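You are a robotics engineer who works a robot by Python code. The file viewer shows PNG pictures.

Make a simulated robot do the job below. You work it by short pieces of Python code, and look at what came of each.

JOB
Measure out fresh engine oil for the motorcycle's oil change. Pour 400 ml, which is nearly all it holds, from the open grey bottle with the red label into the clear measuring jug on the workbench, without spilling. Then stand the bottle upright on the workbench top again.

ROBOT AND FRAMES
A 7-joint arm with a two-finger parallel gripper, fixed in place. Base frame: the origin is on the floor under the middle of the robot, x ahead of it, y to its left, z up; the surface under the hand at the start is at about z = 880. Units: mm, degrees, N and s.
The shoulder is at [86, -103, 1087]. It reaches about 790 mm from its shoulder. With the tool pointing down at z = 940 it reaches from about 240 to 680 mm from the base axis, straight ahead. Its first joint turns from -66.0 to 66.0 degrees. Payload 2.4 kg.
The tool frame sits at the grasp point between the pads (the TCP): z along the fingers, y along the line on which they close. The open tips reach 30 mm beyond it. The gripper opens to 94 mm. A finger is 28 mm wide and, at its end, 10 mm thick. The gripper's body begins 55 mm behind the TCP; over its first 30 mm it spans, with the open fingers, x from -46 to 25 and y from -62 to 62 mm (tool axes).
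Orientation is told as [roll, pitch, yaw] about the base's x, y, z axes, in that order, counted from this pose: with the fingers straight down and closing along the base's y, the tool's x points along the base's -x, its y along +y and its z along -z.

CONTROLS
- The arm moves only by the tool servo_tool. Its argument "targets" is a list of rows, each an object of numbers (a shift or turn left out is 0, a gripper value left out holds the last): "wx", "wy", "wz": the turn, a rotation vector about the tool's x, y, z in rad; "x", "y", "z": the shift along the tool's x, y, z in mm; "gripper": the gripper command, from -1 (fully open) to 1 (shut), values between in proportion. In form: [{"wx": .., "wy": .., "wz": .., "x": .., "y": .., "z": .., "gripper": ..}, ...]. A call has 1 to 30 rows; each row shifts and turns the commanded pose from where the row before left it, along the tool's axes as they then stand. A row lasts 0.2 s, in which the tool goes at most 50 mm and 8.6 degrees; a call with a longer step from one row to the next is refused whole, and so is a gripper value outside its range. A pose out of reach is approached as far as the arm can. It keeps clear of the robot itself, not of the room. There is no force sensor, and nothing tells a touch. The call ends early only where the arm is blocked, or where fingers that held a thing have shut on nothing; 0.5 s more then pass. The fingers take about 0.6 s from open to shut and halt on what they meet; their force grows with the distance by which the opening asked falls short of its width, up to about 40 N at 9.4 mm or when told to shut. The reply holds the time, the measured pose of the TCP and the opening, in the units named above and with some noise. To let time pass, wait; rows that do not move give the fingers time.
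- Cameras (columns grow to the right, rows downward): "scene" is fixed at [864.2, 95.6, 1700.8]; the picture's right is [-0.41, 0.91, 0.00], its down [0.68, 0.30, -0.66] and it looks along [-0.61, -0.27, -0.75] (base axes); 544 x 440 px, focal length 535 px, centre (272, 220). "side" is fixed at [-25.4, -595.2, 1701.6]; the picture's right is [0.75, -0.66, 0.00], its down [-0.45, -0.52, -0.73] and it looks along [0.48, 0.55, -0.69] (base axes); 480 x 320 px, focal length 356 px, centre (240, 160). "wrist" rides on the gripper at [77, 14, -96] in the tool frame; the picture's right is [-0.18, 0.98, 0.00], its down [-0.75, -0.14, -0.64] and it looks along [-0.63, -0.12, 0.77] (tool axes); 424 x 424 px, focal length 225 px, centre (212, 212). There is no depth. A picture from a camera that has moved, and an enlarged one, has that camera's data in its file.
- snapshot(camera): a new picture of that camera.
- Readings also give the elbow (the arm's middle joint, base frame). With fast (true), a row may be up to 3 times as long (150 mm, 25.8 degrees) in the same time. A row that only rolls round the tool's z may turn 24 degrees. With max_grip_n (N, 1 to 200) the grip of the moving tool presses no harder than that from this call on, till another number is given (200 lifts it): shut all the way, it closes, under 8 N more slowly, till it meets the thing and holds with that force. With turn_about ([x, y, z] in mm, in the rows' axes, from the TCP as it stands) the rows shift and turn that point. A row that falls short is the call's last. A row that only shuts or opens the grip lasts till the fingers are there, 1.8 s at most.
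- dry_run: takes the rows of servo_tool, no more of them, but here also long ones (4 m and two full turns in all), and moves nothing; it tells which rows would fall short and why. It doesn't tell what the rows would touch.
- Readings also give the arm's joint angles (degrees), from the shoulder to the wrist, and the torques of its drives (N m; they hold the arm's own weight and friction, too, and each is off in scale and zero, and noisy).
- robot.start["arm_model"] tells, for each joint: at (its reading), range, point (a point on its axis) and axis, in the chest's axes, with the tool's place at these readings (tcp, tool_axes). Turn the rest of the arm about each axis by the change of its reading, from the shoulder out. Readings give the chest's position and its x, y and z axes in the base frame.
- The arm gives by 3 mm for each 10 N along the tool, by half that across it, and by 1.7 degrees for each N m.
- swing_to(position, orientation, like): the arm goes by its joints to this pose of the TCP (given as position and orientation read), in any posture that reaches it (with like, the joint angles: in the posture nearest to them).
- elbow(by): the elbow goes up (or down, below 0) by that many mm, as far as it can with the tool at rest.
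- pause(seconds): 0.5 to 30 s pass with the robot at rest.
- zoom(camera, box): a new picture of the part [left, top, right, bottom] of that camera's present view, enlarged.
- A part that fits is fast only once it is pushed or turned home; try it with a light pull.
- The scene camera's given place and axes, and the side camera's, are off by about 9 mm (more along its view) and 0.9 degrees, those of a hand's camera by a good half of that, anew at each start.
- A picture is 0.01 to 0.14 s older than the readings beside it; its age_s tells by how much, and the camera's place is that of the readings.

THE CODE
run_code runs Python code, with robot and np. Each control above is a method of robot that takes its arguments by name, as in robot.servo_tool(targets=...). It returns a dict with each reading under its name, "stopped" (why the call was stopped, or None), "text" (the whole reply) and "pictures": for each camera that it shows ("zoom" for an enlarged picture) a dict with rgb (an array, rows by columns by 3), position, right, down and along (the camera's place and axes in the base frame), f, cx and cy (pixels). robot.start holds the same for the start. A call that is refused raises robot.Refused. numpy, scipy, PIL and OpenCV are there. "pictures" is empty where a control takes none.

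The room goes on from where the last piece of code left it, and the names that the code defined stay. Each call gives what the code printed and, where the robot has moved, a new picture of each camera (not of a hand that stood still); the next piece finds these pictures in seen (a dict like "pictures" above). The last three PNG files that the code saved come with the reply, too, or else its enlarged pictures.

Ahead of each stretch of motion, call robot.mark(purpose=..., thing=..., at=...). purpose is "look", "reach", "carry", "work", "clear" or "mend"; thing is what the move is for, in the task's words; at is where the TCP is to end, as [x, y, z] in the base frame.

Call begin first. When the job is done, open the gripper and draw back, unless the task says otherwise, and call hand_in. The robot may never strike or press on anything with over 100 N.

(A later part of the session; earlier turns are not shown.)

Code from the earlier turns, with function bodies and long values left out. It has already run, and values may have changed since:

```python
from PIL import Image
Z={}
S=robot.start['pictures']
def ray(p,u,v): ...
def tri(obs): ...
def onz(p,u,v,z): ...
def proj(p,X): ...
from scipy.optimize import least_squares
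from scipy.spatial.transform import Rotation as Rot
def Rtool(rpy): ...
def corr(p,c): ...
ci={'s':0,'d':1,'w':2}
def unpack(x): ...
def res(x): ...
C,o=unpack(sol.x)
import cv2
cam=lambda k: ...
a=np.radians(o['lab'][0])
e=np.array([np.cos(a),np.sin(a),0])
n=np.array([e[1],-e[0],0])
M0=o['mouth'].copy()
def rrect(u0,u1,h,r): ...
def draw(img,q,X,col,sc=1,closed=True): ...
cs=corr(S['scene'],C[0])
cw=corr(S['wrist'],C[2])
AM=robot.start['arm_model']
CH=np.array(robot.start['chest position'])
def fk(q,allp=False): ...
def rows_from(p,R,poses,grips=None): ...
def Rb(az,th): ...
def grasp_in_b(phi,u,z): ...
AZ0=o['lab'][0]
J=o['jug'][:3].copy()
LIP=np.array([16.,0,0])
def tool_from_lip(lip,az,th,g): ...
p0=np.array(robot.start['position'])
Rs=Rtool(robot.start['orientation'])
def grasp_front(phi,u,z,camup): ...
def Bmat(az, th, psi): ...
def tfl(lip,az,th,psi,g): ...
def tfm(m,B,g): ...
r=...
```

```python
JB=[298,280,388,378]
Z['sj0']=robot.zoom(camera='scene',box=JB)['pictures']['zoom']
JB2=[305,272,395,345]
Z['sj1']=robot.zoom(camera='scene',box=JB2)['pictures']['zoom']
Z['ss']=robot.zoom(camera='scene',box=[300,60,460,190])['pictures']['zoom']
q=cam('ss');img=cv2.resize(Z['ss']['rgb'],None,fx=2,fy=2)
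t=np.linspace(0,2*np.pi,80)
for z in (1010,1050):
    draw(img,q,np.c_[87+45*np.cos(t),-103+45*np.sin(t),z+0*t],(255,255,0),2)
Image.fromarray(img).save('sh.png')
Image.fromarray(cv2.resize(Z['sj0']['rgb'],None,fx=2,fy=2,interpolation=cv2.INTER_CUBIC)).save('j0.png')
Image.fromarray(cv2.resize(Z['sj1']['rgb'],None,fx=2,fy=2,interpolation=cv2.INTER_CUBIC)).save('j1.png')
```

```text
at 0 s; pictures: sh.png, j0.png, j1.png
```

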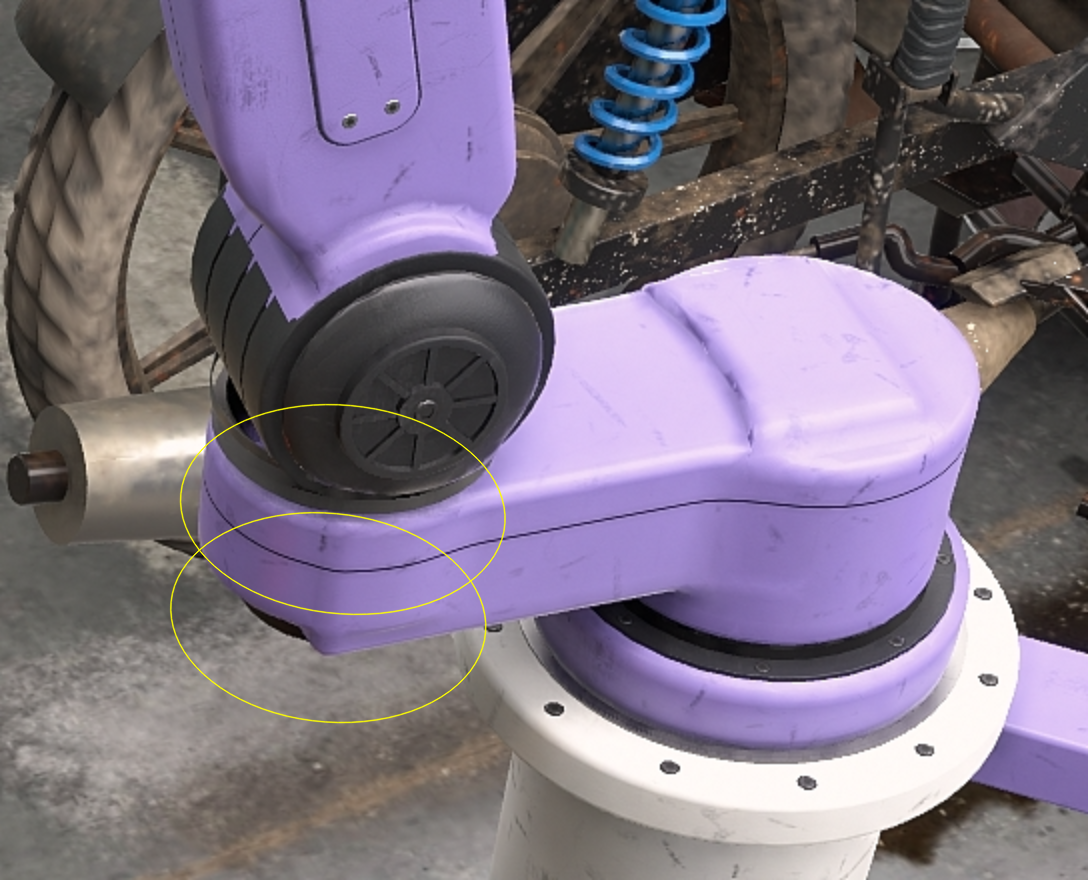

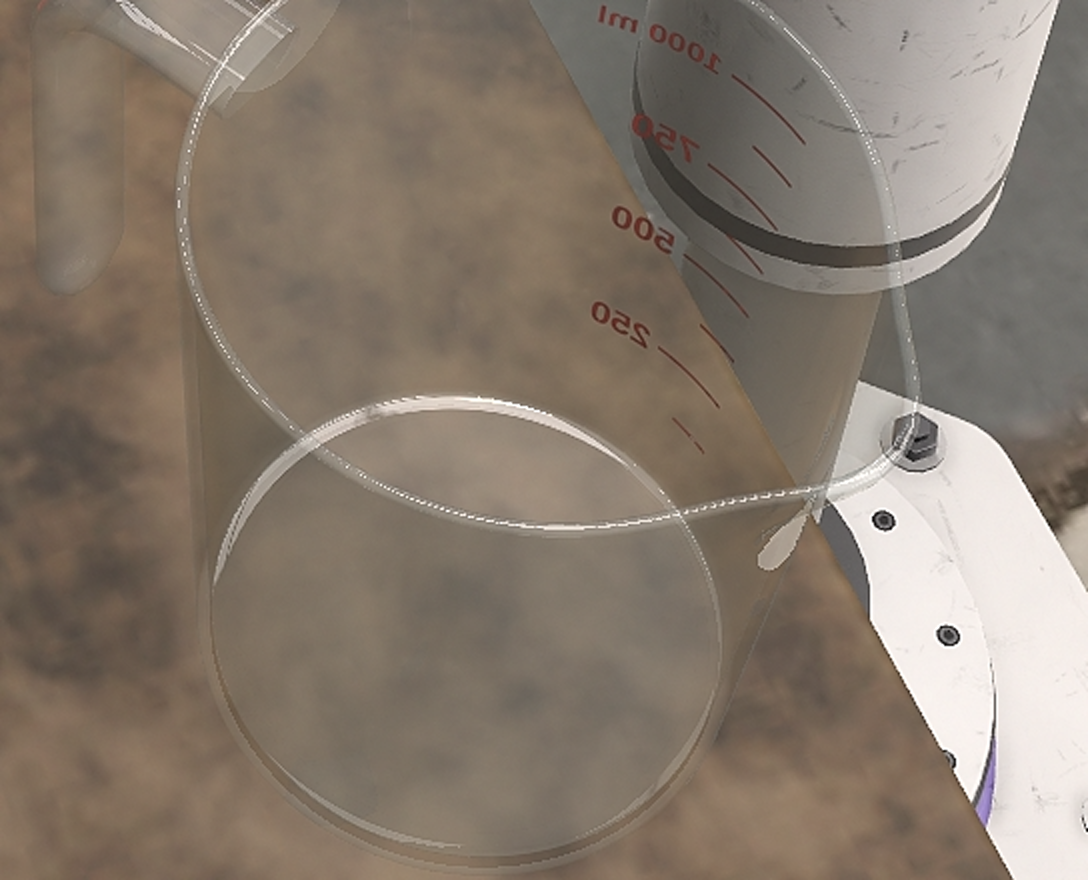

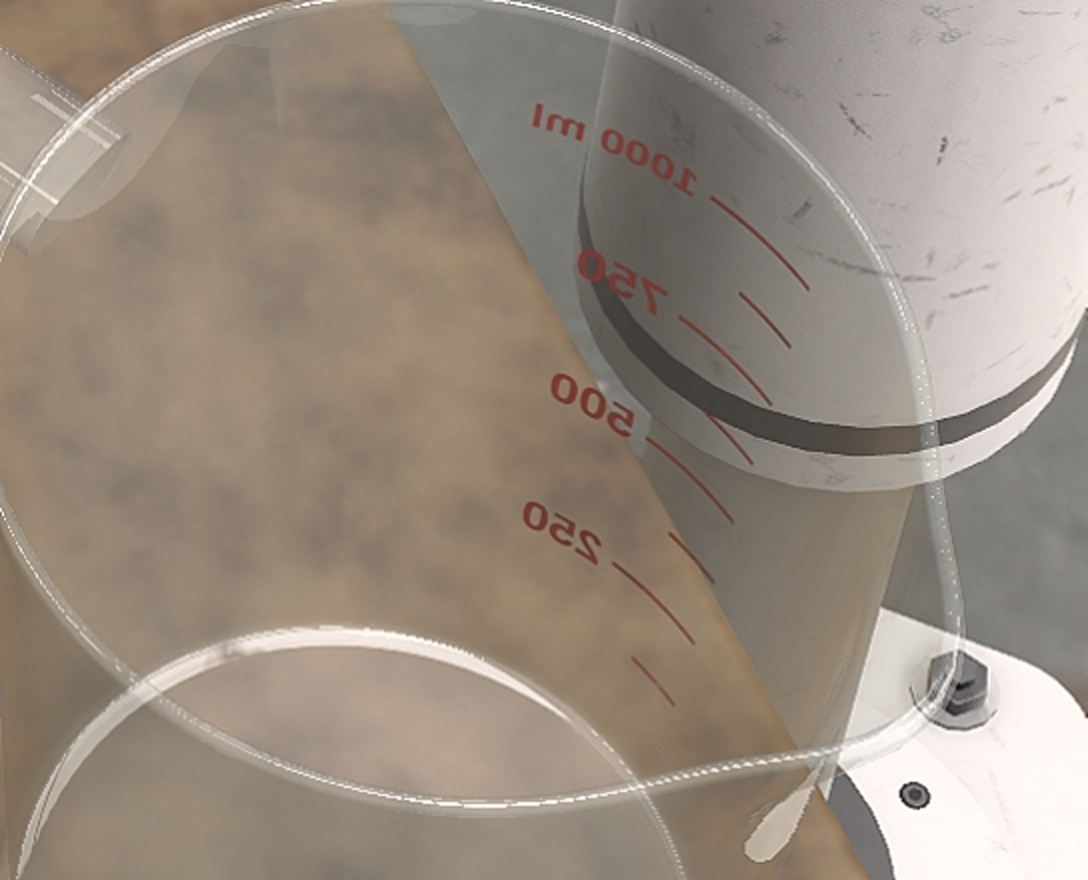

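```python
from scipy.spatial import cKDTree
from scipy.spatial.transform import Slerp
def boxpts(lo,hi,s=5):
    ax=[np.linspace(lo[i],hi[i],max(2,int((hi[i]-lo[i])/s)+1)) for i in range(3)]
    G=np.stack(np.meshgrid(*ax,indexing='ij'),-1).reshape(-1,3)
    m=np.any((G==np.array(lo))|(G==np.array(hi)),1);return G[m]
def revpts(c,prof,s=4):
    P=[]
    for (z0,r0),(z1,r1) in zip(prof[:-1],prof[1:]):
        for f in np.linspace(0,1,max(2,int(np.hypot(z1-z0,r1-r0)/s))):
            z=z0+f*(z1-z0);r=r0+f*(r1-r0);t=np.linspace(0,2*np.pi,max(4,int(6.3*r/s)))
            P.append(np.c_[c[0]+r*np.cos(t),c[1]+r*np.sin(t),z+0*t])
    return np.vstack(P)
FING=np.vstack([boxpts([-14,47,-55],[14,66,30]),boxpts([-14,-66,-55],[14,-47,30])])
HAND=np.vstack([boxpts([-46,-20,-95],[0,20,-55]),boxpts([-25,-72,-85],[25,72,-55]),boxpts([-35,-62,-125],[35,62,-85]),boxpts([55,-12,-135],[110,42,-78]),revpts([0,0],[(-125,50),(-245,50),(-245,0)],6)])
BP=[]
for z in np.arange(-209,-45,4.):
    P=rrect(-81,24,30,14);P=np.vstack([np.linspace(P[i],P[(i+1)%len(P)],max(2,int(np.linalg.norm(P[i]-P[(i+1)%len(P)])/4))) for i in range(len(P))])
    BP.append(np.c_[P,z+0*P[:,0]])
BOT=np.vstack(BP+[revpts([0,0],[(-45,28),(-25,20),(-20,20),(-20,17),(0,17)]),boxpts([-72,-22,-209],[15,22,-205])])
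JUG=np.vstack([revpts(J,[(880,48),(1025,59)]),revpts([405,-83],[(912,10),(1020,10)]),revpts([410,-64],[(1000,10),(1022,10)]),revpts([445,66],[(1015,6),(1025,10)])])
FUN=revpts(o['ftip'],[(880,60),(892,60),(950,12),(1004,7)])
def clear(poses,g=None):
    out={}
    T={'jug':cKDTree(JUG),'fun':cKDTree(FUN)}
    if g is None: T['bot']=cKDTree(BOT@Rb(AZ0,0).T+M0)
    for i,(p,R) in enumerate(poses):
        parts={'fing':FING@R.T+p,'hand':HAND@R.T+p}
        if g is not None: parts['B']=(BOT-g[0])@g[1]@R.T+p
        for a,X in parts.items():
            ds={b:t.query(X)[0].min() for b,t in T.items()};ds['tab']=X[:,2].min()-880;ds['axis']=np.hypot(X[:,0],X[:,1]).min()
            for b,d in ds.items():
                if d<out.get(a+'-'+b,(1e9,))[0]: out[a+'-'+b]=(round(float(d)),i)
    return out
def bez(P,s):
    P=[np.array(p,float) for p in P]
    while len(P)>1: P=[(1-s)*a+s*b for a,b in zip(P[:-1],P[1:])]
    return P[0]
sm=lambda s:(lambda c:c*c*(3-2*c))(np.clip(s,0,1))
def steps(rows): return round(max(np.linalg.norm([r['x'],r['y'],r['z']]) for r in rows),1),round(np.degrees(max(np.linalg.norm([r['wx'],r['wy'],r['wz']]) for r in rows)),1)
def approach(g,N=22):
    pg,Rg=tfm(M0,Rb(AZ0,0),g);pre=pg-Rg[:,2]*85
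    sl=Slerp([0,1],Rot.from_matrix([Rs,Rg]))
    P=[p0,p0+[90,40,-60],pre-Rg[:,2]*45+[0,0,25],pre]
    return [(bez(P,sm(s)),sl(0.35*s+0.65*sm(s)).as_matrix()) for s in np.linspace(0,1,N+1)[1:]]
def lip_at(th,az):
    ee=Rb(az,0)[:,0]
    h=np.interp(th,[60,70,80,90,100,125],[62,50,39,30,25,25]);b=np.interp(th,[60,75,95,120],[30,22,20,12])
    return J-ee*b+[0,0,h]
def pour_pose(th,az,g): return tfl(lip_at(th,az),az,th,-90,g)
def carry(g,az,th1=65,N=30,start=None):
    pg=tfm(M0,Rb(AZ0,0),g)[0] if start is None else start
    pe,Re=pour_pose(th1,az,g)
    P=[pg,pg+[0,0,170],pg+[-10,20,215],pe+[20,-150,90],pe+[0,-10,35],pe]
    out=[]
    for s in np.linspace(0,1,N+1)[1:]:
        a=AZ0-90+(az-(AZ0-90))*sm((s-.15)/.85);th=th1*sm((s-.25)/.75)
        out.append((bez(P,sm(s)),Bmat(a,th,-90)@g[1]))
    return out
for phi in (20,25):
    g=grasp_front(phi,{20:-6,25:-1}[phi],975,False);pg,Rg=tfm(M0,Rb(AZ0,0),g)
    A=approach(g);print(phi,steps(rows_from(p0,Rs,A)),clear(A+[(pg,Rg)]),clear(A)['fing-bot'])
    for az in (15,22,30,38):
        Cc=carry(g,az);Pp=[pour_pose(t,az,g) for t in (70,75,80,85,90,100,110,120,128)]
        print(' ',az,steps(rows_from(pg,Rg,Cc)),clear(Cc+Pp,g))
        print('   ',robot.dry_run(targets=rows_from(p0,Rs,A[3::3]+[(pg,Rg)]+Cc[5::2]+Pp))['text'])
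```

```text
20 (np.float64(23.5), np.float64(7.3)) {'fing-jug': (187, 12), 'fing-fun': (66, 20), 'fing-bot': (17, 22), 'fing-tab': (72, 22), 'fing-axis': (402, 0), 'hand-jug': (59, 20), 'hand-fun': (51, 18), 'hand-bot': (6, 22), 'hand-tab': (18, 22), 'hand-axis': (328, 5)} (26, 15)
  15 (np.float64(34.3), np.float64(4.7)) {'fing-jug': (16, 23), 'fing-fun': (88, 17), 'fing-tab': (74, 0), 'fing-axis': (256, 23), 'hand-jug': (6, 24), 'hand-fun': (67, 0), 'hand-tab': (21, 0), 'hand-axis': (202, 32), 'B-jug': (19, 33), 'B-fun': (17, 17), 'B-tab': (2, 0), 'B-axis': (200, 30)}
    every row is in reach
  22 (np.float64(32.9), np.float64(4.9)) {'fing-jug': (18, 23), 'fing-fun': (87, 17), 'fing-tab': (74, 0), 'fing-axis': (259, 23), 'hand-jug': (7, 24), 'hand-fun': (67, 0), 'hand-tab': (21, 0), 'hand-axis': (193, 32), 'B-jug': (19, 33), 'B-fun': (12, 18), 'B-tab': (2, 0), 'B-axis': (213, 30)}
    every row is in reach
  30 (np.float64(31.3), np.float64(5.1)) {'fing-jug': (19, 23), 'fing-fun': (86, 18), 'fing-tab': (74, 0), 'fing-axis': (266, 25), 'hand-jug': (8, 24), 'hand-fun': (67, 0), 'hand-tab': (21, 0), 'hand-axis': (187, 32), 'B-jug': (19, 33), 'B-fun': (8, 19), 'B-tab': (2, 0), 'B-axis': (234, 30)}
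    every row is in reach
  38 (np.float64(29.8), np.float64(5.3)) {'fing-jug': (20, 23), 'fing-fun': (88, 18), 'fing-tab': (74, 0), 'fing-axis': (277, 25), 'hand-jug': (8, 24), 'hand-fun': (67, 0), 'hand-tab': (21, 0), 'hand-axis': (179, 30), 'B-jug': (18, 30), 'B-fun': (4, 20), 'B-tab': (2, 0), 'B-axis': (261, 33)}
    would fall short: row 20, 21, 22 (row 20: joint 1, 4 at its end (1 is at the shoulder); short by 3.0 mm and 2.0 degrees; another posture of the arm reaches the last pose)
25 (np.float64(22.8), np.float64(7.1)) {'fing-jug': (192, 12), 'fing-fun': (68, 20), 'fing-bot': (17, 22), 'fing-tab': (70, 22), 'fing-axis': (403, 0), 'hand-jug': (74, 14), 'hand-fun': (56, 19), 'hand-bot': (4, 22), 'hand-tab': (28, 22), 'hand-axis': (329, 5)} (28, 17)
  15 (np.float64(34.4), np.float64(4.7)) {'fing-jug': (16, 23), 'fing-fun': (89, 17), 'fing-tab': (72, 0), 'fing-axis': (256, 24), 'hand-jug': (4, 24), 'hand-fun': (70, 0), 'hand-tab': (31, 0), 'hand-axis': (212, 32), 'B-jug': (19, 33), 'B-fun': (17, 17), 'B-tab': (2, 0), 'B-axis': (200, 30)}
    every row is in reach
  22 (np.float64(32.9), np.float64(4.9)) {'fing-jug': (17, 23), 'fing-fun': (87, 17), 'fing-tab': (72, 0), 'fing-axis': (261, 23), 'hand-jug': (5, 24), 'hand-fun': (70, 0), 'hand-tab': (31, 0), 'hand-axis': (200, 32), 'B-jug': (19, 33), 'B-fun': (12, 18), 'B-tab': (2, 0), 'B-axis': (213, 30)}
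    every row is in reach
  30 (np.float64(31.3), np.float64(5.1)) {'fing-jug': (18, 24), 'fing-fun': (86, 18), 'fing-tab': (72, 0), 'fing-axis': (267, 25), 'hand-jug': (6, 24), 'hand-fun': (70, 0), 'hand-tab': (31, 0), 'hand-axis': (194, 30), 'B-jug': (19, 33), 'B-fun': (8, 19), 'B-tab': (2, 0), 'B-axis': (234, 30)}
    every row is in reach
  38 (np.float64(29.8), np.float64(5.3)) {'fing-jug': (18, 24), 'fing-fun': (87, 18), 'fing-tab': (72, 0), 'fing-axis': (276, 25), 'hand-jug': (6, 24), 'hand-fun': (70, 0), 'hand-tab': (31, 0), 'hand-axis': (185, 30), 'B-jug': (18, 30), 'B-fun': (4, 20), 'B-tab': (2, 0), 'B-axis': (261, 33)}
    every row is in reach
at 0 s; pictures: scene, wrist, side
```

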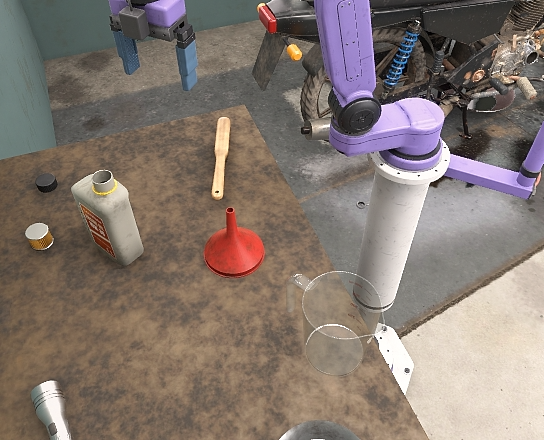

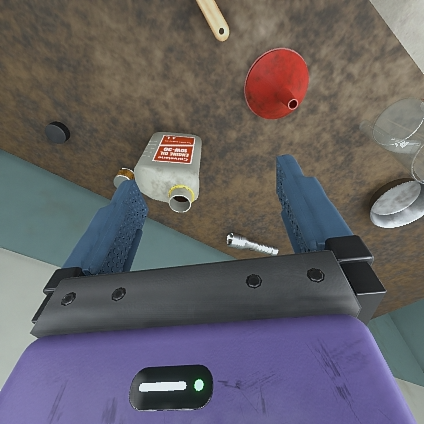

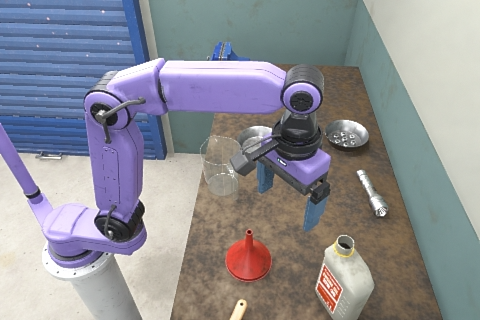

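```python
RNG=np.array(AM['range'])
def ik(p,R,q1,q0):
    def f(x):
        pp,RR=fk(np.r_[q1,x]);return np.r_[pp-p,200*Rot.from_matrix(RR@R.T).as_rotvec()]
    s=least_squares(f,q0[1:],max_nfev=60);return np.r_[q1,s.x],s.cost
def track(poses,q):
    Q=[];q=np.array(q,float)
    for p,R in poses:
        for it in range(8):
            pp,RR=fk(q);err=np.r_[p-pp,200*Rot.from_matrix(R@RR.T).as_rotvec()]
            Jm=np.zeros((6,7))
            for i in range(7):
                d=q.copy();d[i]+=.01;p2,R2=fk(d);Jm[:,i]=np.r_[p2-pp,200*Rot.from_matrix(R2@RR.T).as_rotvec()]/.01
            q=q+0.6*np.linalg.pinv(Jm)@err
        Q.append(q.copy())
    return np.array(Q)
def segd(X,a,b):
    t=np.clip((X-a)@(b-a)/((b-a)@(b-a)),0,1);return np.linalg.norm(X-a-t[:,None]*(b-a),axis=1).min()
g=grasp_front(20,-6,980,False);pg,Rg=tfm(M0,Rb(AZ0,0),g)
A=approach(g);Cc=carry(g,22)
Q=track(A+[(pg,Rg)]+Cc+[pour_pose(t,22,g) for t in (75,85,95,105,115)],robot.start['joint angles']);print(Q[::3].round())
for az in (15,25):
 for th in (80,105):
  p,R=pour_pose(th,az,g);print(az,th)
  for q1 in (-64,-45,-25,0,25,45,64):
    q,c=ik(p,R,q1,Q[-3]);P=fk(q,True)[2];sh=P[2]
    H=HAND@R.T+p;B=(BOT-g[0])@g[1]@R.T+p
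    print('  ',q.round(),round(c,1),'hand',round(min(segd(H,sh,sh-[0,0,100]),segd(H,sh,P[3]))),'bottle',round(min(segd(B,sh,sh-[0,0,100]),segd(B,sh,P[3]))))
for phi in (65,70,75,80):
  for az in (90,120,150):
    g2=grasp_in_b(phi,-54,1012);L0=M0+Rb(AZ0,0)@LIP
    p2,R2=tool_from_lip(L0,AZ0,0,g2);ee=Rb(az,0)[:,0]
    poses=[(p2+[0,0,85],R2),(p2,R2),(p2+[0,0,80],R2),tool_from_lip(J-ee*100+[0,0,130],az,35,g2),tool_from_lip(J-ee*20+[0,0,50],az,70,g2),tool_from_lip(J-ee*20+[0,0,30],az,90,g2),tool_from_lip(J-ee*20+[0,0,30],az,105,g2)]
    print(phi,az,robot.dry_run(targets=rows_from(p0,Rs,poses))['text'])
```

```text
[[ 50.   3.   6.  80.  -0.  93. -50.]
 [ 45.   4.   1.  89.  -2.  80. -38.]
 [ 37.   6.  -2. 103.  -9.  60. -15.]
 [ 23.  14.   1. 116. -32.  38.  25.]
 [  8.  26.  15. 121. -76.  35.  89.]
 [  3.  26.  30. 117. -94.  49. 127.]
 [  2.  26.  41. 111. -93.  60. 143.]
 [  1.  27.  46. 105. -91.  67. 150.]
 [  8.  29.  51. 100. -99.  62. 150.]
 [  8.  29.  44. 102. -96.  62. 143.]
 [  7.  29.  34. 106. -93.  60. 136.]
 [  4.  30.  23. 113. -92.  60. 128.]
 [ -2.  29.  14. 125. -91.  63. 122.]
 [-12.  27.   9. 138. -88.  70. 119.]
 [-23.  23.  13. 146. -81.  77. 119.]
 [-32.  20.  22. 148. -76.  80. 118.]
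 [-36.  18.  29. 149. -74.  81. 117.]
 [-36.  17.  33. 149. -75.  81. 116.]
 [-36.  16.  35. 147. -72.  88.  97.]
 [-34.  14.  33. 143. -73.  99.  63.]]
15 80
   [-64.  55.  37. 134. -76.  89.  91.] 0.0 hand 146 bottle 206
   [-45.  28.  36. 141. -68.  88.  96.] 0.0 hand 108 bottle 163
   [-25.  -3.  36. 143. -57.  87.  98.] 0.0 hand 78 bottle 117
   [  0. -41.  37. 138. -44.  90.  96.] 0.0 hand 84 bottle 71
   [ 25. -73.  39. 127. -38.  97.  91.] 0.0 hand 120 bottle 77
   [ 45. -94.  43. 115. -38. 104.  87.] 0.0 hand 138 bottle 113
   [  64. -111.   48.  104.  -40.  109.   81.] 0.0 hand 153 bottle 138
15 105
   [-64.  55.  38. 131. -77.  98.  65.] 0.0 hand 123 bottle 192
   [-45.  28.  36. 138. -70.  97.  70.] 0.0 hand 98 bottle 161
   [-25.  -2.  35. 140. -59.  97.  72.] 0.0 hand 76 bottle 122
   [  0. -40.  36. 136. -46. 101.  70.] 0.0 hand 74 bottle 79
   [ 25. -72.  40. 124. -41. 107.  65.] 0.0 hand 103 bottle 71
   [ 45. -93.  44. 113. -42. 113.  60.] 0.0 hand 126 bottle 86
   [  64. -110.   48.  101.  -46.  118.   54.] 0.0 hand 138 bottle 102
25 80
   [-64.  59.  36. 140. -90.  87.  96.] 0.0 hand 141 bottle 243
   [-45.  32.  35. 147. -82.  86. 102.] 0.0 hand 98 bottle 201
   [-25.  -1.  35. 150. -70.  85. 104.] 0.0 hand 69 bottle 154
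   [  0. -41.  35. 145. -54.  86. 100.] 0.0 hand 62 bottle 102
   [ 25. -74.  37. 134. -46.  92.  94.] 0.0 hand 100 bottle 87
   [ 45. -95.  41. 124. -46.  98.  88.] 0.0 hand 141 bottle 114
   [  64. -112.   44.  113.  -49.  102.   82.] 0.0 hand 161 bottle 148
25 105
   [-64.  58.  36. 138. -90.  95.  70.] 0.0 hand 123 bottle 223
   [-45.  31.  35. 145. -82.  95.  75.] 0.0 hand 92 bottle 194
   [-25.  -1.  34. 147. -70.  94.  78.] 0.0 hand 69 bottle 155
   [  0. -40.  35. 143. -55.  96.  74.] 0.0 hand 64 bottle 108
   [ 25. -73.  37. 132. -49. 102.  68.] 0.0 hand 86 bottle 91
   [ 45. -94.  41. 121. -49. 107.  62.] 0.0 hand 111 bottle 102
   [  64. -111.   45.  110.  -53.  111.   56.] 0.0 hand 131 bottle 121
65 90 every row is in reach
65 120 every row is in reach
65 150 every row is in reach
70 90 every row is in reach
70 120 every row is in reach
70 150 every row is in reach
75 90 every row is in reach
75 120 every row is in reach
75 150 every row is in reach
80 90 every row is in reach
80 120 every row is in reach
80 150 every row is in reach
at 0 s; pictures: scene, wrist, side
```

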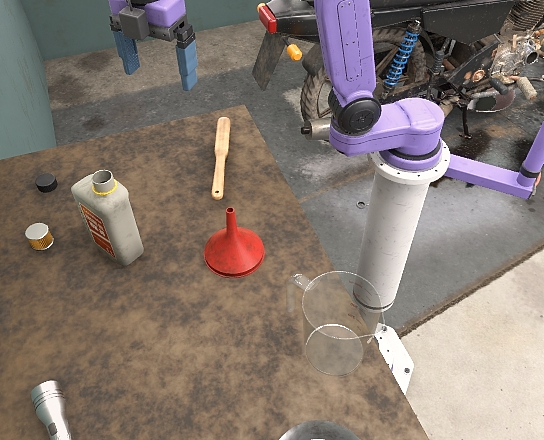

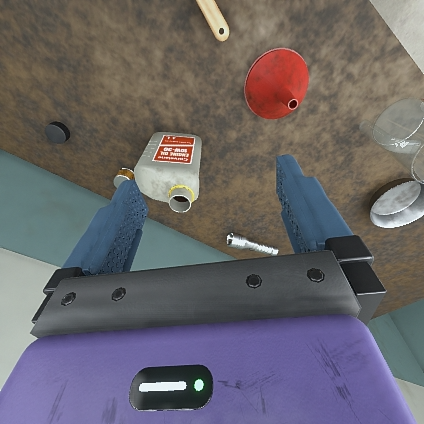

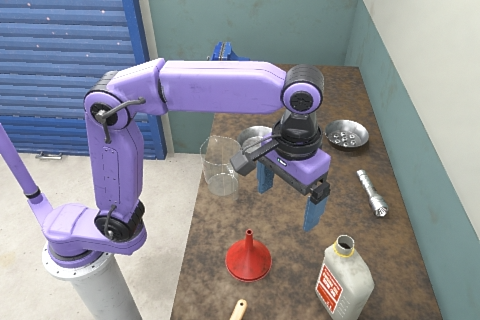

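```python
ims=[]
for az in (90,115,140,165):
    g2=grasp_in_b(66,-48,1004);ee=Rb(az,0)[:,0]
    p,R=tool_from_lip(J-ee*15+[0,0,30],az,93,g2)
    q=cam('sj');img=Z['sj']['rgb'].copy()
    F2=FING.copy();F2[:,1]-=np.sign(F2[:,1])*17
    H2=HAND[np.abs(HAND[:,1])<63]
    for X,col in [(H2@R.T+p,(160,100,255)),(F2@R.T+p,(0,100,255)),((BOT-g2[0])@g2[1]@R.T+p,(200,200,200))]:
        for u,v in proj(q,X): cv2.circle(img,(int(u),int(v)),3,col,-1)
    t=np.linspace(0,2*np.pi,60);draw(img,q,np.c_[J[0]+51*np.cos(t),J[1]+51*np.sin(t),936+0*t],(255,255,0))
    ims.append(img)
Image.fromarray(np.vstack([np.hstack(ims[:2]),np.hstack(ims[2:])])).save('vis.png')
ims=[]
def sup(u0,u1,h,pw=5):
    t=np.linspace(0,2*np.pi,80);c,s=np.cos(t),np.sin(t)
    return np.c_[(u0+u1)/2+(u1-u0)/2*np.sign(c)*np.abs(c)**(2/pw),h*np.sign(s)*np.abs(s)**(2/pw)]
for k in ['sb','db','wb']:
    q=cam(k);img=cv2.resize(Z[k]['rgb'],None,fx=2,fy=2,interpolation=cv2.INTER_CUBIC)
    for z,P,col in [(1030,rrect(-81,24,30,13),(0,255,255)),(1050,rrect(-52,23,27,14),(0,255,0))]:
        draw(img,q,np.r_[M0[:2],z]+P[:,:1]*e+P[:,1:]*n,col,2)
    ims.append(img)
Image.fromarray(np.hstack([ims[0][50:550,180:700],ims[1][60:560,300:720],ims[2][300:800,130:710]])).save('shape.png')
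```

```text
at 0 s; pictures: vis.png, shape.png
```

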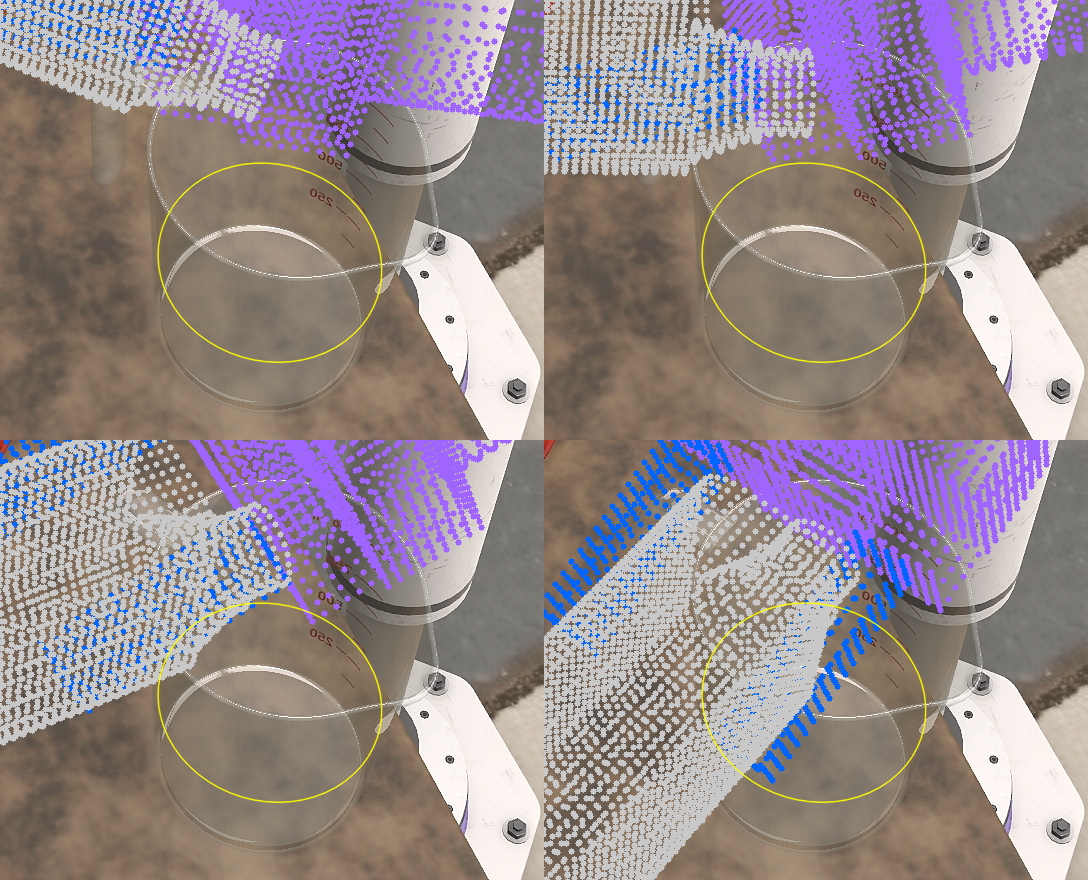

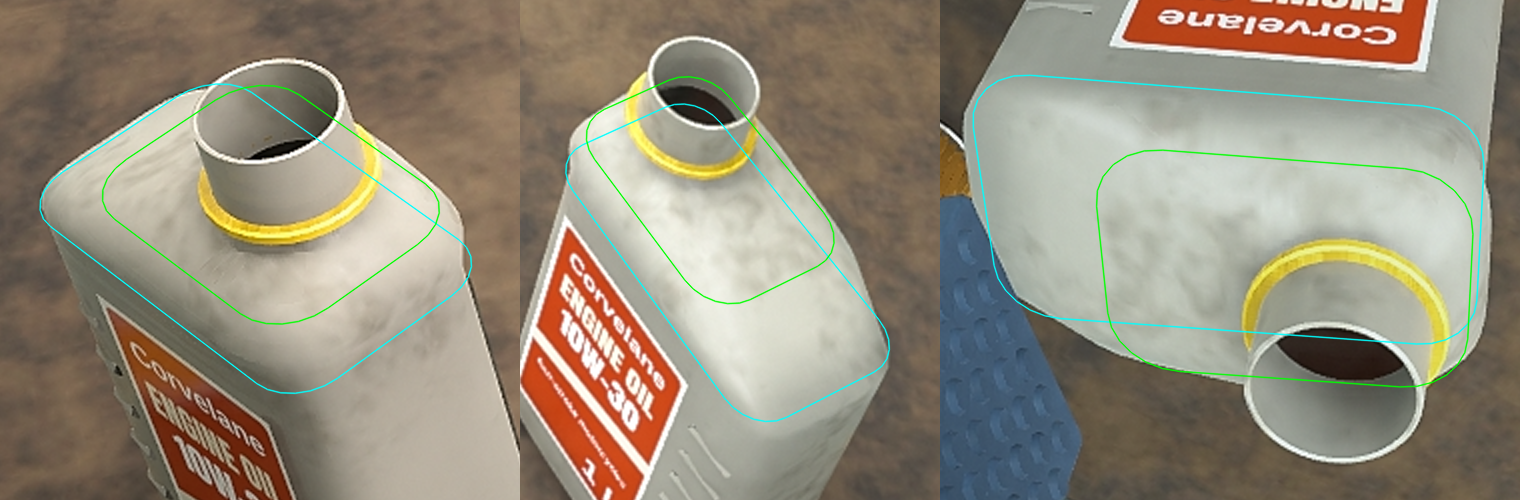

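```python
def ringpts(u0,u1,h,r,z):
    P=rrect(u0,u1,h,r);P=np.vstack([np.linspace(P[i],P[(i+1)%len(P)],max(2,int(np.linalg.norm(P[i]-P[(i+1)%len(P)])/3))) for i in range(len(P))])
    return np.c_[P,z+0*P[:,0]]
LOFT=np.array([[-209,-78,20,27,13],[-204,-81,23,30,13],[-57,-81,23,30,13],[-38,-58,26,27,14],[-26,-19,19,19,18.9],[-20,-20,20,20,19.9],[-19,-17,17,17,16.9],[0,-17,17,17,16.9]])
BOT=np.vstack([ringpts(*[np.interp(z,LOFT[:,0],LOFT[:,i]) for i in range(1,5)],z) for z in np.r_[np.arange(-209,-57,4.),np.arange(-57,0.1,1.5)]]+[boxpts([-72,-22,-209],[15,22,-205])])
AZP=110
g=grasp_in_b(68,-51,1004);pg,Rg=tfm(M0,Rb(AZ0,0),g)
pre=pg-Rg[:,2]*88
def approach(N=14):
    sl=Slerp([0,1],Rot.from_matrix([Rs,Rg]))
    P=[p0,p0+[35,-60,-20],pre+[-5,-10,70],pre]
    return [(bez(P,sm(s)),sl(0.3*s+0.7*sm(s)).as_matrix()) for s in np.linspace(0,1,N+1)[1:]]
def lip_at(th):
    ee=Rb(AZP,0)[:,0]
    h=np.interp(th,[50,60,70,80,90,100,125],[78,62,47,36,27,24,24]);b=np.interp(th,[50,60,70,80,95,120],[22,15,12,15,16,10])
    return J-ee*b+[0,0,h]
def pour_pose(th): return tool_from_lip(lip_at(th),AZP,th,g)
def carry(th1=58,N=26,start=None):
    ps=pg if start is None else start
    pe,Re=pour_pose(th1)
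    P=[ps,ps+[0,0,90],ps+[25,80,125],pe+[5,-130,5],pe]
    return [(bez(P,sm(s)),Rb(AZ0+(AZP-AZ0)*sm((s-.15)/.8),th1*sm((s-.25)/.75))@g[1]) for s in np.linspace(0,1,N+1)[1:]]
A=approach();print(steps(rows_from(p0,Rs,A)),clear(A+[(pg,Rg)]))
Cc=carry();Pp=[pour_pose(t) for t in (65,70,75,80,90,100,110,120)]
print(steps(rows_from(pg,Rg,Cc)),clear(Cc,g),clear(Pp,g),clear(Pp[:6],g),sep='\n')
print(robot.dry_run(targets=rows_from(p0,Rs,A[1::2]+[(pg,Rg)]+Cc[3::2]+Pp))['text'])
Q=track(A+[(pg,Rg)]+Cc+Pp,robot.start['joint angles']);print(Q[::2].round());print(pg,pre)
```

```text
(np.float64(31.0), np.float64(7.4)) {'fing-jug': (309, 0), 'fing-fun': (163, 14), 'fing-bot': (17, 14), 'fing-tab': (91, 14), 'fing-axis': (404, 0), 'hand-jug': (365, 14), 'hand-fun': (217, 14), 'hand-bot': (10, 14), 'hand-tab': (155, 14), 'hand-axis': (372, 0)}
(np.float64(28.5), np.float64(5.1))
{'fing-jug': (68, 25), 'fing-fun': (101, 16), 'fing-tab': (92, 0), 'fing-axis': (406, 25), 'hand-jug': (95, 25), 'hand-fun': (165, 16), 'hand-tab': (157, 0), 'hand-axis': (374, 25), 'B-jug': (26, 25), 'B-fun': (93, 15), 'B-tab': (1, 0), 'B-axis': (422, 25)}
{'fing-jug': (69, 0), 'fing-fun': (152, 0), 'fing-tab': (193, 0), 'fing-axis': (365, 7), 'hand-jug': (58, 7), 'hand-fun': (211, 0), 'hand-tab': (186, 7), 'hand-axis': (349, 7), 'B-jug': (17, 4), 'B-fun': (145, 0), 'B-tab': (107, 0), 'B-axis': (408, 7)}
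{'fing-jug': (69, 0), 'fing-fun': (152, 0), 'fing-tab': (193, 0), 'fing-axis': (380, 5), 'hand-jug': (75, 4), 'hand-fun': (211, 0), 'hand-tab': (216, 5), 'hand-axis': (355, 4), 'B-jug': (17, 4), 'B-fun': (145, 0), 'B-tab': (107, 0), 'B-axis': (418, 5)}
would fall short: row 6, 7 (row 6: the arm is stretched; short by 17.0 mm and 6.0 degrees; another posture of the arm reaches the last pose)
[[  51.    2.    7.   77.    1.   95.  -55.]
 [  53.    1.   12.   73.    3.   95.  -64.]
 [  56.   -1.   22.   65.    7.   95.  -78.]
 [  59.   -2.   35.   52.   11.   98.  -92.]
 [  60.   -3.   50.   34.   14.  103. -106.]
 [  58.    0.   66.   12.   16.  113. -117.]
 [  73.  -19.   69.   11.   18.  113. -121.]
 [-276.  326.   90.  -14.   20.  116. -117.]
 [-277.  327.   89.  -14.   20.  116. -117.]
 [-277.  327.   87.  -13.   20.  117. -117.]
 [-278.  327.   84.  -12.   21.  119. -116.]
 [-278.  325.   83.  -14.   20.  122. -116.]
 [-276.  319.   83.  -20.   17.  126. -115.]
 [-274.  310.   84.  -29.   12.  130. -115.]
 [-273.  300.   87.  -39.    3.  133. -116.]
 [-274.  291.   90.  -47.   -8.  135. -119.]
 [-275.  282.   93.  -54.  -20.  134. -122.]
 [-277.  274.   97.  -59.  -31.  133. -125.]
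 [-278.  267.   99.  -61.  -40.  130. -127.]
 [-279.  264.  101.  -63.  -46.  129. -128.]
 [-280.  262.  101.  -63.  -48.  128. -127.]
 [-280.  257.  105.  -65.  -61.  122. -130.]
 [-279.  253.  109.  -66.  -71.  117. -131.]
 [-280.  247.  115.  -66.  -89.  108. -130.]
 [-281.  243.  120.  -64. -107.  100. -127.]]
[ 387.26 -479.76 1004.  ] [ 378.36 -511.51 1085.59]
at 0 s; pictures: scene, wrist, side
```

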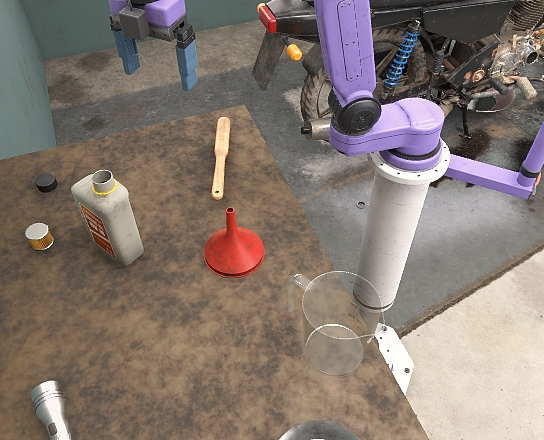

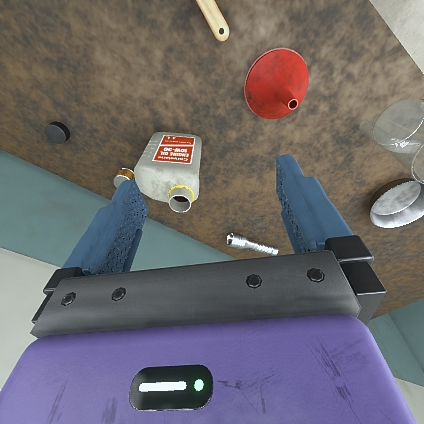

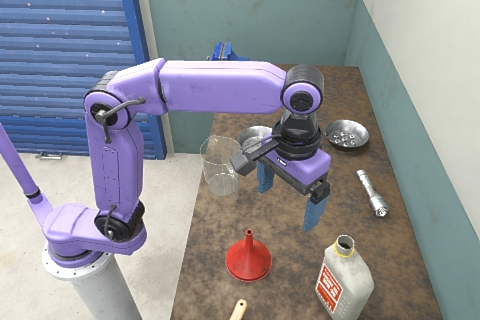

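```python
for phi,u in ((68,-51),(70,-52),(72,-54),(75,-57)):
    gg=grasp_in_b(phi,u,1005);p,R=tfm(M0,Rb(AZ0,0),gg)
    print(phi,ik(p,R,55,np.array([55,0,50,40,15,105,-120.]))[0].round(),ik(p+[0,0,70],R,55,np.array([55,0,50,40,15,105,-120.]))[0].round(),clear([(p,R)])['hand-bot'])
g=grasp_in_b(71,-53,1005);pg,Rg=tfm(M0,Rb(AZ0,0),g)
pre,Rpre=tfm(M0,Rb(AZ0,0),grasp_in_b(76,-60,1092))
def approach(N=13):
    sl=Slerp([0,1],Rot.from_matrix([Rs,Rpre]))
    P=[p0,p0+[35,-50,-25],pre+[-3,-3,70],pre]
    return [(bez(P,sm(s)),sl(0.3*s+0.7*sm(s)).as_matrix()) for s in np.linspace(0,1,N+1)[1:]]
def line(p,R,p2,R2,N):
    sl=Slerp([0,1],Rot.from_matrix([R,R2]))
    return [(p+(p2-p)*sm(s),sl(sm(s)).as_matrix()) for s in np.linspace(0,1,N+1)[1:]]
A=approach();D=line(pre,Rpre,pg,Rg,7);print(steps(rows_from(p0,Rs,A)),clear(A+D))
Cc=carry();Pp=[pour_pose(t) for t in (65,70,75,80,90,100,110,120)]
print(steps(rows_from(pg,Rg,Cc)),clear(Cc,g),clear(Pp,g),sep='\n')
print(robot.dry_run(targets=rows_from(p0,Rs,A[::2]+[(pg,Rg)]+Cc[3::2]+Pp))['text'])
Q=track(A+D+Cc+Pp,robot.start['joint angles']);print(Q[::2].round());print(pg,pre)
```

```text
68 [  55.    2.   59.   49.   16.   87. -134.] [  55.    2.   56.   39.   17.   99. -131.] (11, 0)
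70 [  55.    1.   58.   51.   15.   85. -134.] [  55.    1.   55.   42.   15.   97. -131.] (9, 0)
72 [  55.    1.   57.   52.   14.   83. -133.] [  55.    1.   54.   43.   14.   95. -131.] (8, 0)
75 [  55.    0.   55.   55.   12.   80. -133.] [  55.    0.   52.   46.   11.   92. -130.] (7, 0)
(np.float64(30.4), np.float64(7.8)) {'fing-jug': (309, 0), 'fing-fun': (165, 19), 'fing-bot': (17, 15), 'fing-tab': (92, 19), 'fing-axis': (404, 0), 'hand-jug': (364, 19), 'hand-fun': (216, 19), 'hand-bot': (9, 19), 'hand-tab': (163, 19), 'hand-axis': (372, 0)}
(np.float64(28.7), np.float64(5.1))
{'fing-jug': (71, 25), 'fing-fun': (102, 16), 'fing-tab': (94, 0), 'fing-axis': (405, 25), 'hand-jug': (93, 25), 'hand-fun': (165, 16), 'hand-tab': (164, 0), 'hand-axis': (371, 24), 'B-jug': (26, 25), 'B-fun': (92, 14), 'B-tab': (1, 0), 'B-axis': (422, 25)}
{'fing-jug': (73, 0), 'fing-fun': (153, 0), 'fing-tab': (196, 0), 'fing-axis': (365, 7), 'hand-jug': (53, 7), 'hand-fun': (211, 0), 'hand-tab': (175, 7), 'hand-axis': (348, 7), 'B-jug': (17, 4), 'B-fun': (145, 0), 'B-tab': (107, 0), 'B-axis': (408, 7)}
every row is in reach
[[  51.    2.    7.   77.    1.   95.  -55.]
 [  53.    0.   12.   74.    2.   94.  -65.]
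 [  55.   -1.   21.   67.    5.   93.  -79.]
 [  57.   -3.   33.   56.    8.   94.  -95.]
 [  59.   -4.   44.   46.    9.   95. -109.]
 [  60.   -5.   50.   42.   11.   95. -121.]
 [  60.   -6.   52.   42.   11.   95. -128.]
 [  61.   -6.   53.   45.   12.   92. -129.]
 [  61.   -7.   55.   49.   13.   87. -130.]
 [  61.   -7.   57.   51.   15.   84. -132.]
 [  61.   -7.   57.   51.   15.   84. -132.]
 [  61.   -7.   57.   50.   15.   85. -132.]
 [  61.   -7.   55.   50.   15.   88. -131.]
 [  61.   -8.   52.   50.   14.   90. -131.]
 [  60.  -10.   47.   55.   12.   89. -131.]
 [  58.  -13.   40.   64.    9.   84. -131.]
 [  56.  -18.   32.   75.    3.   76. -128.]
 [  52.  -23.   24.   86.   -4.   68. -121.]
 [  47.  -28.   18.   96.  -14.   61. -111.]
 [  41.  -33.   14.  104.  -25.   56.  -99.]
 [  35.  -37.   12.  109.  -35.   55.  -86.]
 [  31.  -40.   12.  113.  -43.   56.  -76.]
 [  29.  -41.   12.  115.  -47.   58.  -70.]
 [  27.  -43.   13.  117.  -55.   61.  -61.]
 [  25.  -45.   15.  120.  -64.   67.  -50.]
 [  21.  -48.   20.  123.  -73.   79.  -37.]
 [  17.  -50.   28.  125.  -79.   97.  -27.]]
[ 386.72 -481.69 1005.  ] [ 384.83 -488.43 1092.  ]
at 0 s; pictures: scene, wrist, side
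```

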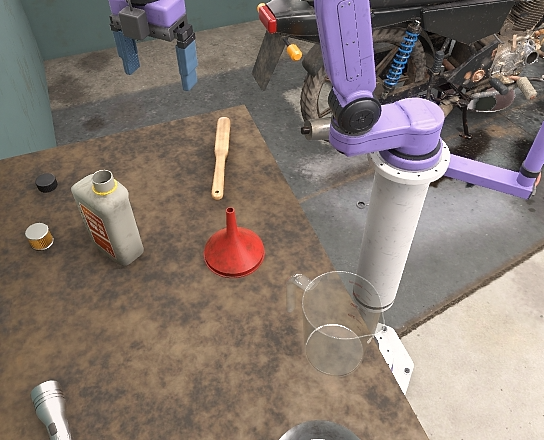

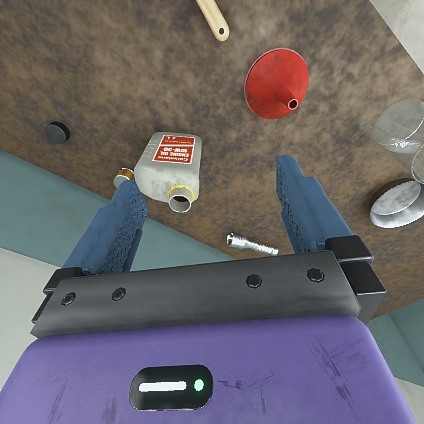

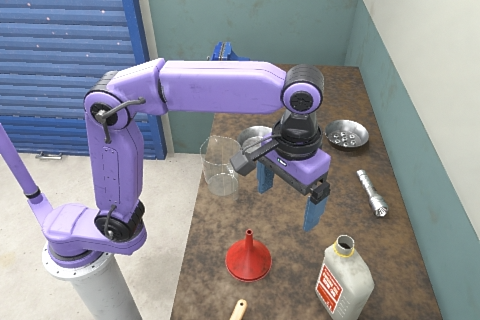

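```python
g=grasp_in_b(67,-49,1004);pg,Rg=tfm(M0,Rb(AZ0,0),g)
pre,Rpre=tfm(M0,Rb(AZ0,0),grasp_in_b(74,-58,1090))
A=approach();print(steps(rows_from(p0,Rs,A)),clear(A+line(pre,Rpre,pg,Rg,7)))
cur=[p0,Rs]
def go(poses,grips=None,**kw):
    global last
    rows=rows_from(cur[0],cur[1],poses,grips)
    last=robot.servo_tool(targets=rows,**kw)
    cur[0],cur[1]=poses[-1]
    pm=np.array(last['position']);Rm=Rtool(last['orientation'])
    print('t',last['t'],'stopped',last['stopped'],'pos',pm,'err',pm-cur[0],np.degrees(Rot.from_matrix(Rm@cur[1].T).as_rotvec()),'w',last['gripper_width'],'q',last['joint angles'])
    return last
d=robot.dry_run(targets=rows_from(p0,Rs,A+line(pre,Rpre,pg,Rg,7)));print(d['text'])
if 'every row' in d['text']:
    robot.mark(purpose='reach',thing='grey oil bottle',at=[float(v) for v in pg])
    r=go(A);print(r['text'])
```

```text
(np.float64(30.5), np.float64(7.9)) {'fing-jug': (309, 0), 'fing-fun': (161, 19), 'fing-bot': (17, 15), 'fing-tab': (91, 19), 'fing-axis': (404, 0), 'hand-jug': (365, 19), 'hand-fun': (216, 19), 'hand-bot': (9, 19), 'hand-tab': (153, 19), 'hand-axis': (372, 0)}
every row is in reach
t 3.0 stopped None pos [ 385.9 -488.4 1088.6] err [ 0.53 -1.9  -1.4 ] [-0.03 -0.09  0.03] w 93.9 q [52.5, 3.7, 54.2, 39.0, 12.2, 97.2, -130.2]
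t: 3.0
position: [385.9, -488.4, 1088.6]
orientation: [-0.1, -16.0, 74.4]
gripper_width: 93.9
joint angles: [52.5, 3.7, 54.2, 39.0, 12.2, 97.2, -130.2]
joint torques: [-0.21, -0.24, -10.75, -4.1, 0.14, 0.26, 0.0]
elbow: [220.8, -316.0, 1267.2]
joints allow a turn about the tool's z of: [300.0, -40.0]
chest position: [1.3, -0.4, 1119.7]
chest axes: [[1.0, 0.0, 0.0], [0.0, 1.0, 0.0], [0.0, 0.0, 1.0]]
at 3 s; pictures: scene, wrist, side
```

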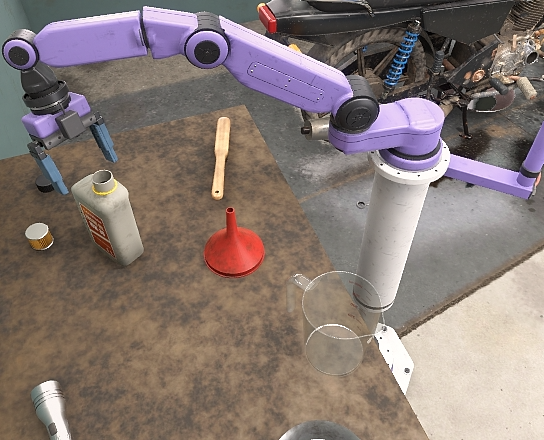

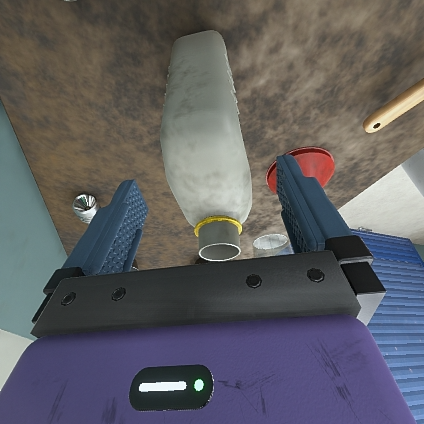

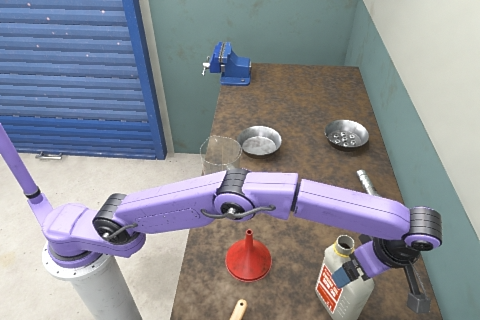

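```python
Z['w1']=robot.zoom(camera='wrist',box=[80,20,340,280])['pictures']['zoom']
Z['s1']=robot.zoom(camera='scene',box=[10,90,160,220])['pictures']['zoom']
Z['d1']=robot.zoom(camera='side',box=[310,220,440,320])['pictures']['zoom']
pm1=np.array(last['position']);Rm1=Rtool(last['orientation'])
def ringline(row):
    P=rrect(*row[1:]);return np.c_[P,row[0]+0*P[:,0]]
def overlay(k,m,B,pm=None,Rm=None,w=94,name=None):
    q=cam(k);img=cv2.resize(Z[k]['rgb'],None,fx=2,fy=2,interpolation=cv2.INTER_CUBIC)
    for i in (0,2,3,5,7): draw(img,q,ringline(LOFT[i])@B.T+m,(0,255,0),2)
    if pm is not None:
        for s in (-1,1): draw(img,q,np.array([[-14,s*w/2,30],[14,s*w/2,30],[14,s*w/2,-40],[-14,s*w/2,-40]])@Rm.T+pm,(255,0,255),2)
    Image.fromarray(img).save(name or f'ov_{k}.png')
for k in ('w1','s1','d1'): overlay(k,M0,Rb(AZ0,0),pm1,Rm1)
```

```text
at 3 s; pictures: ov_w1.png, ov_s1.png, ov_d1.png
```

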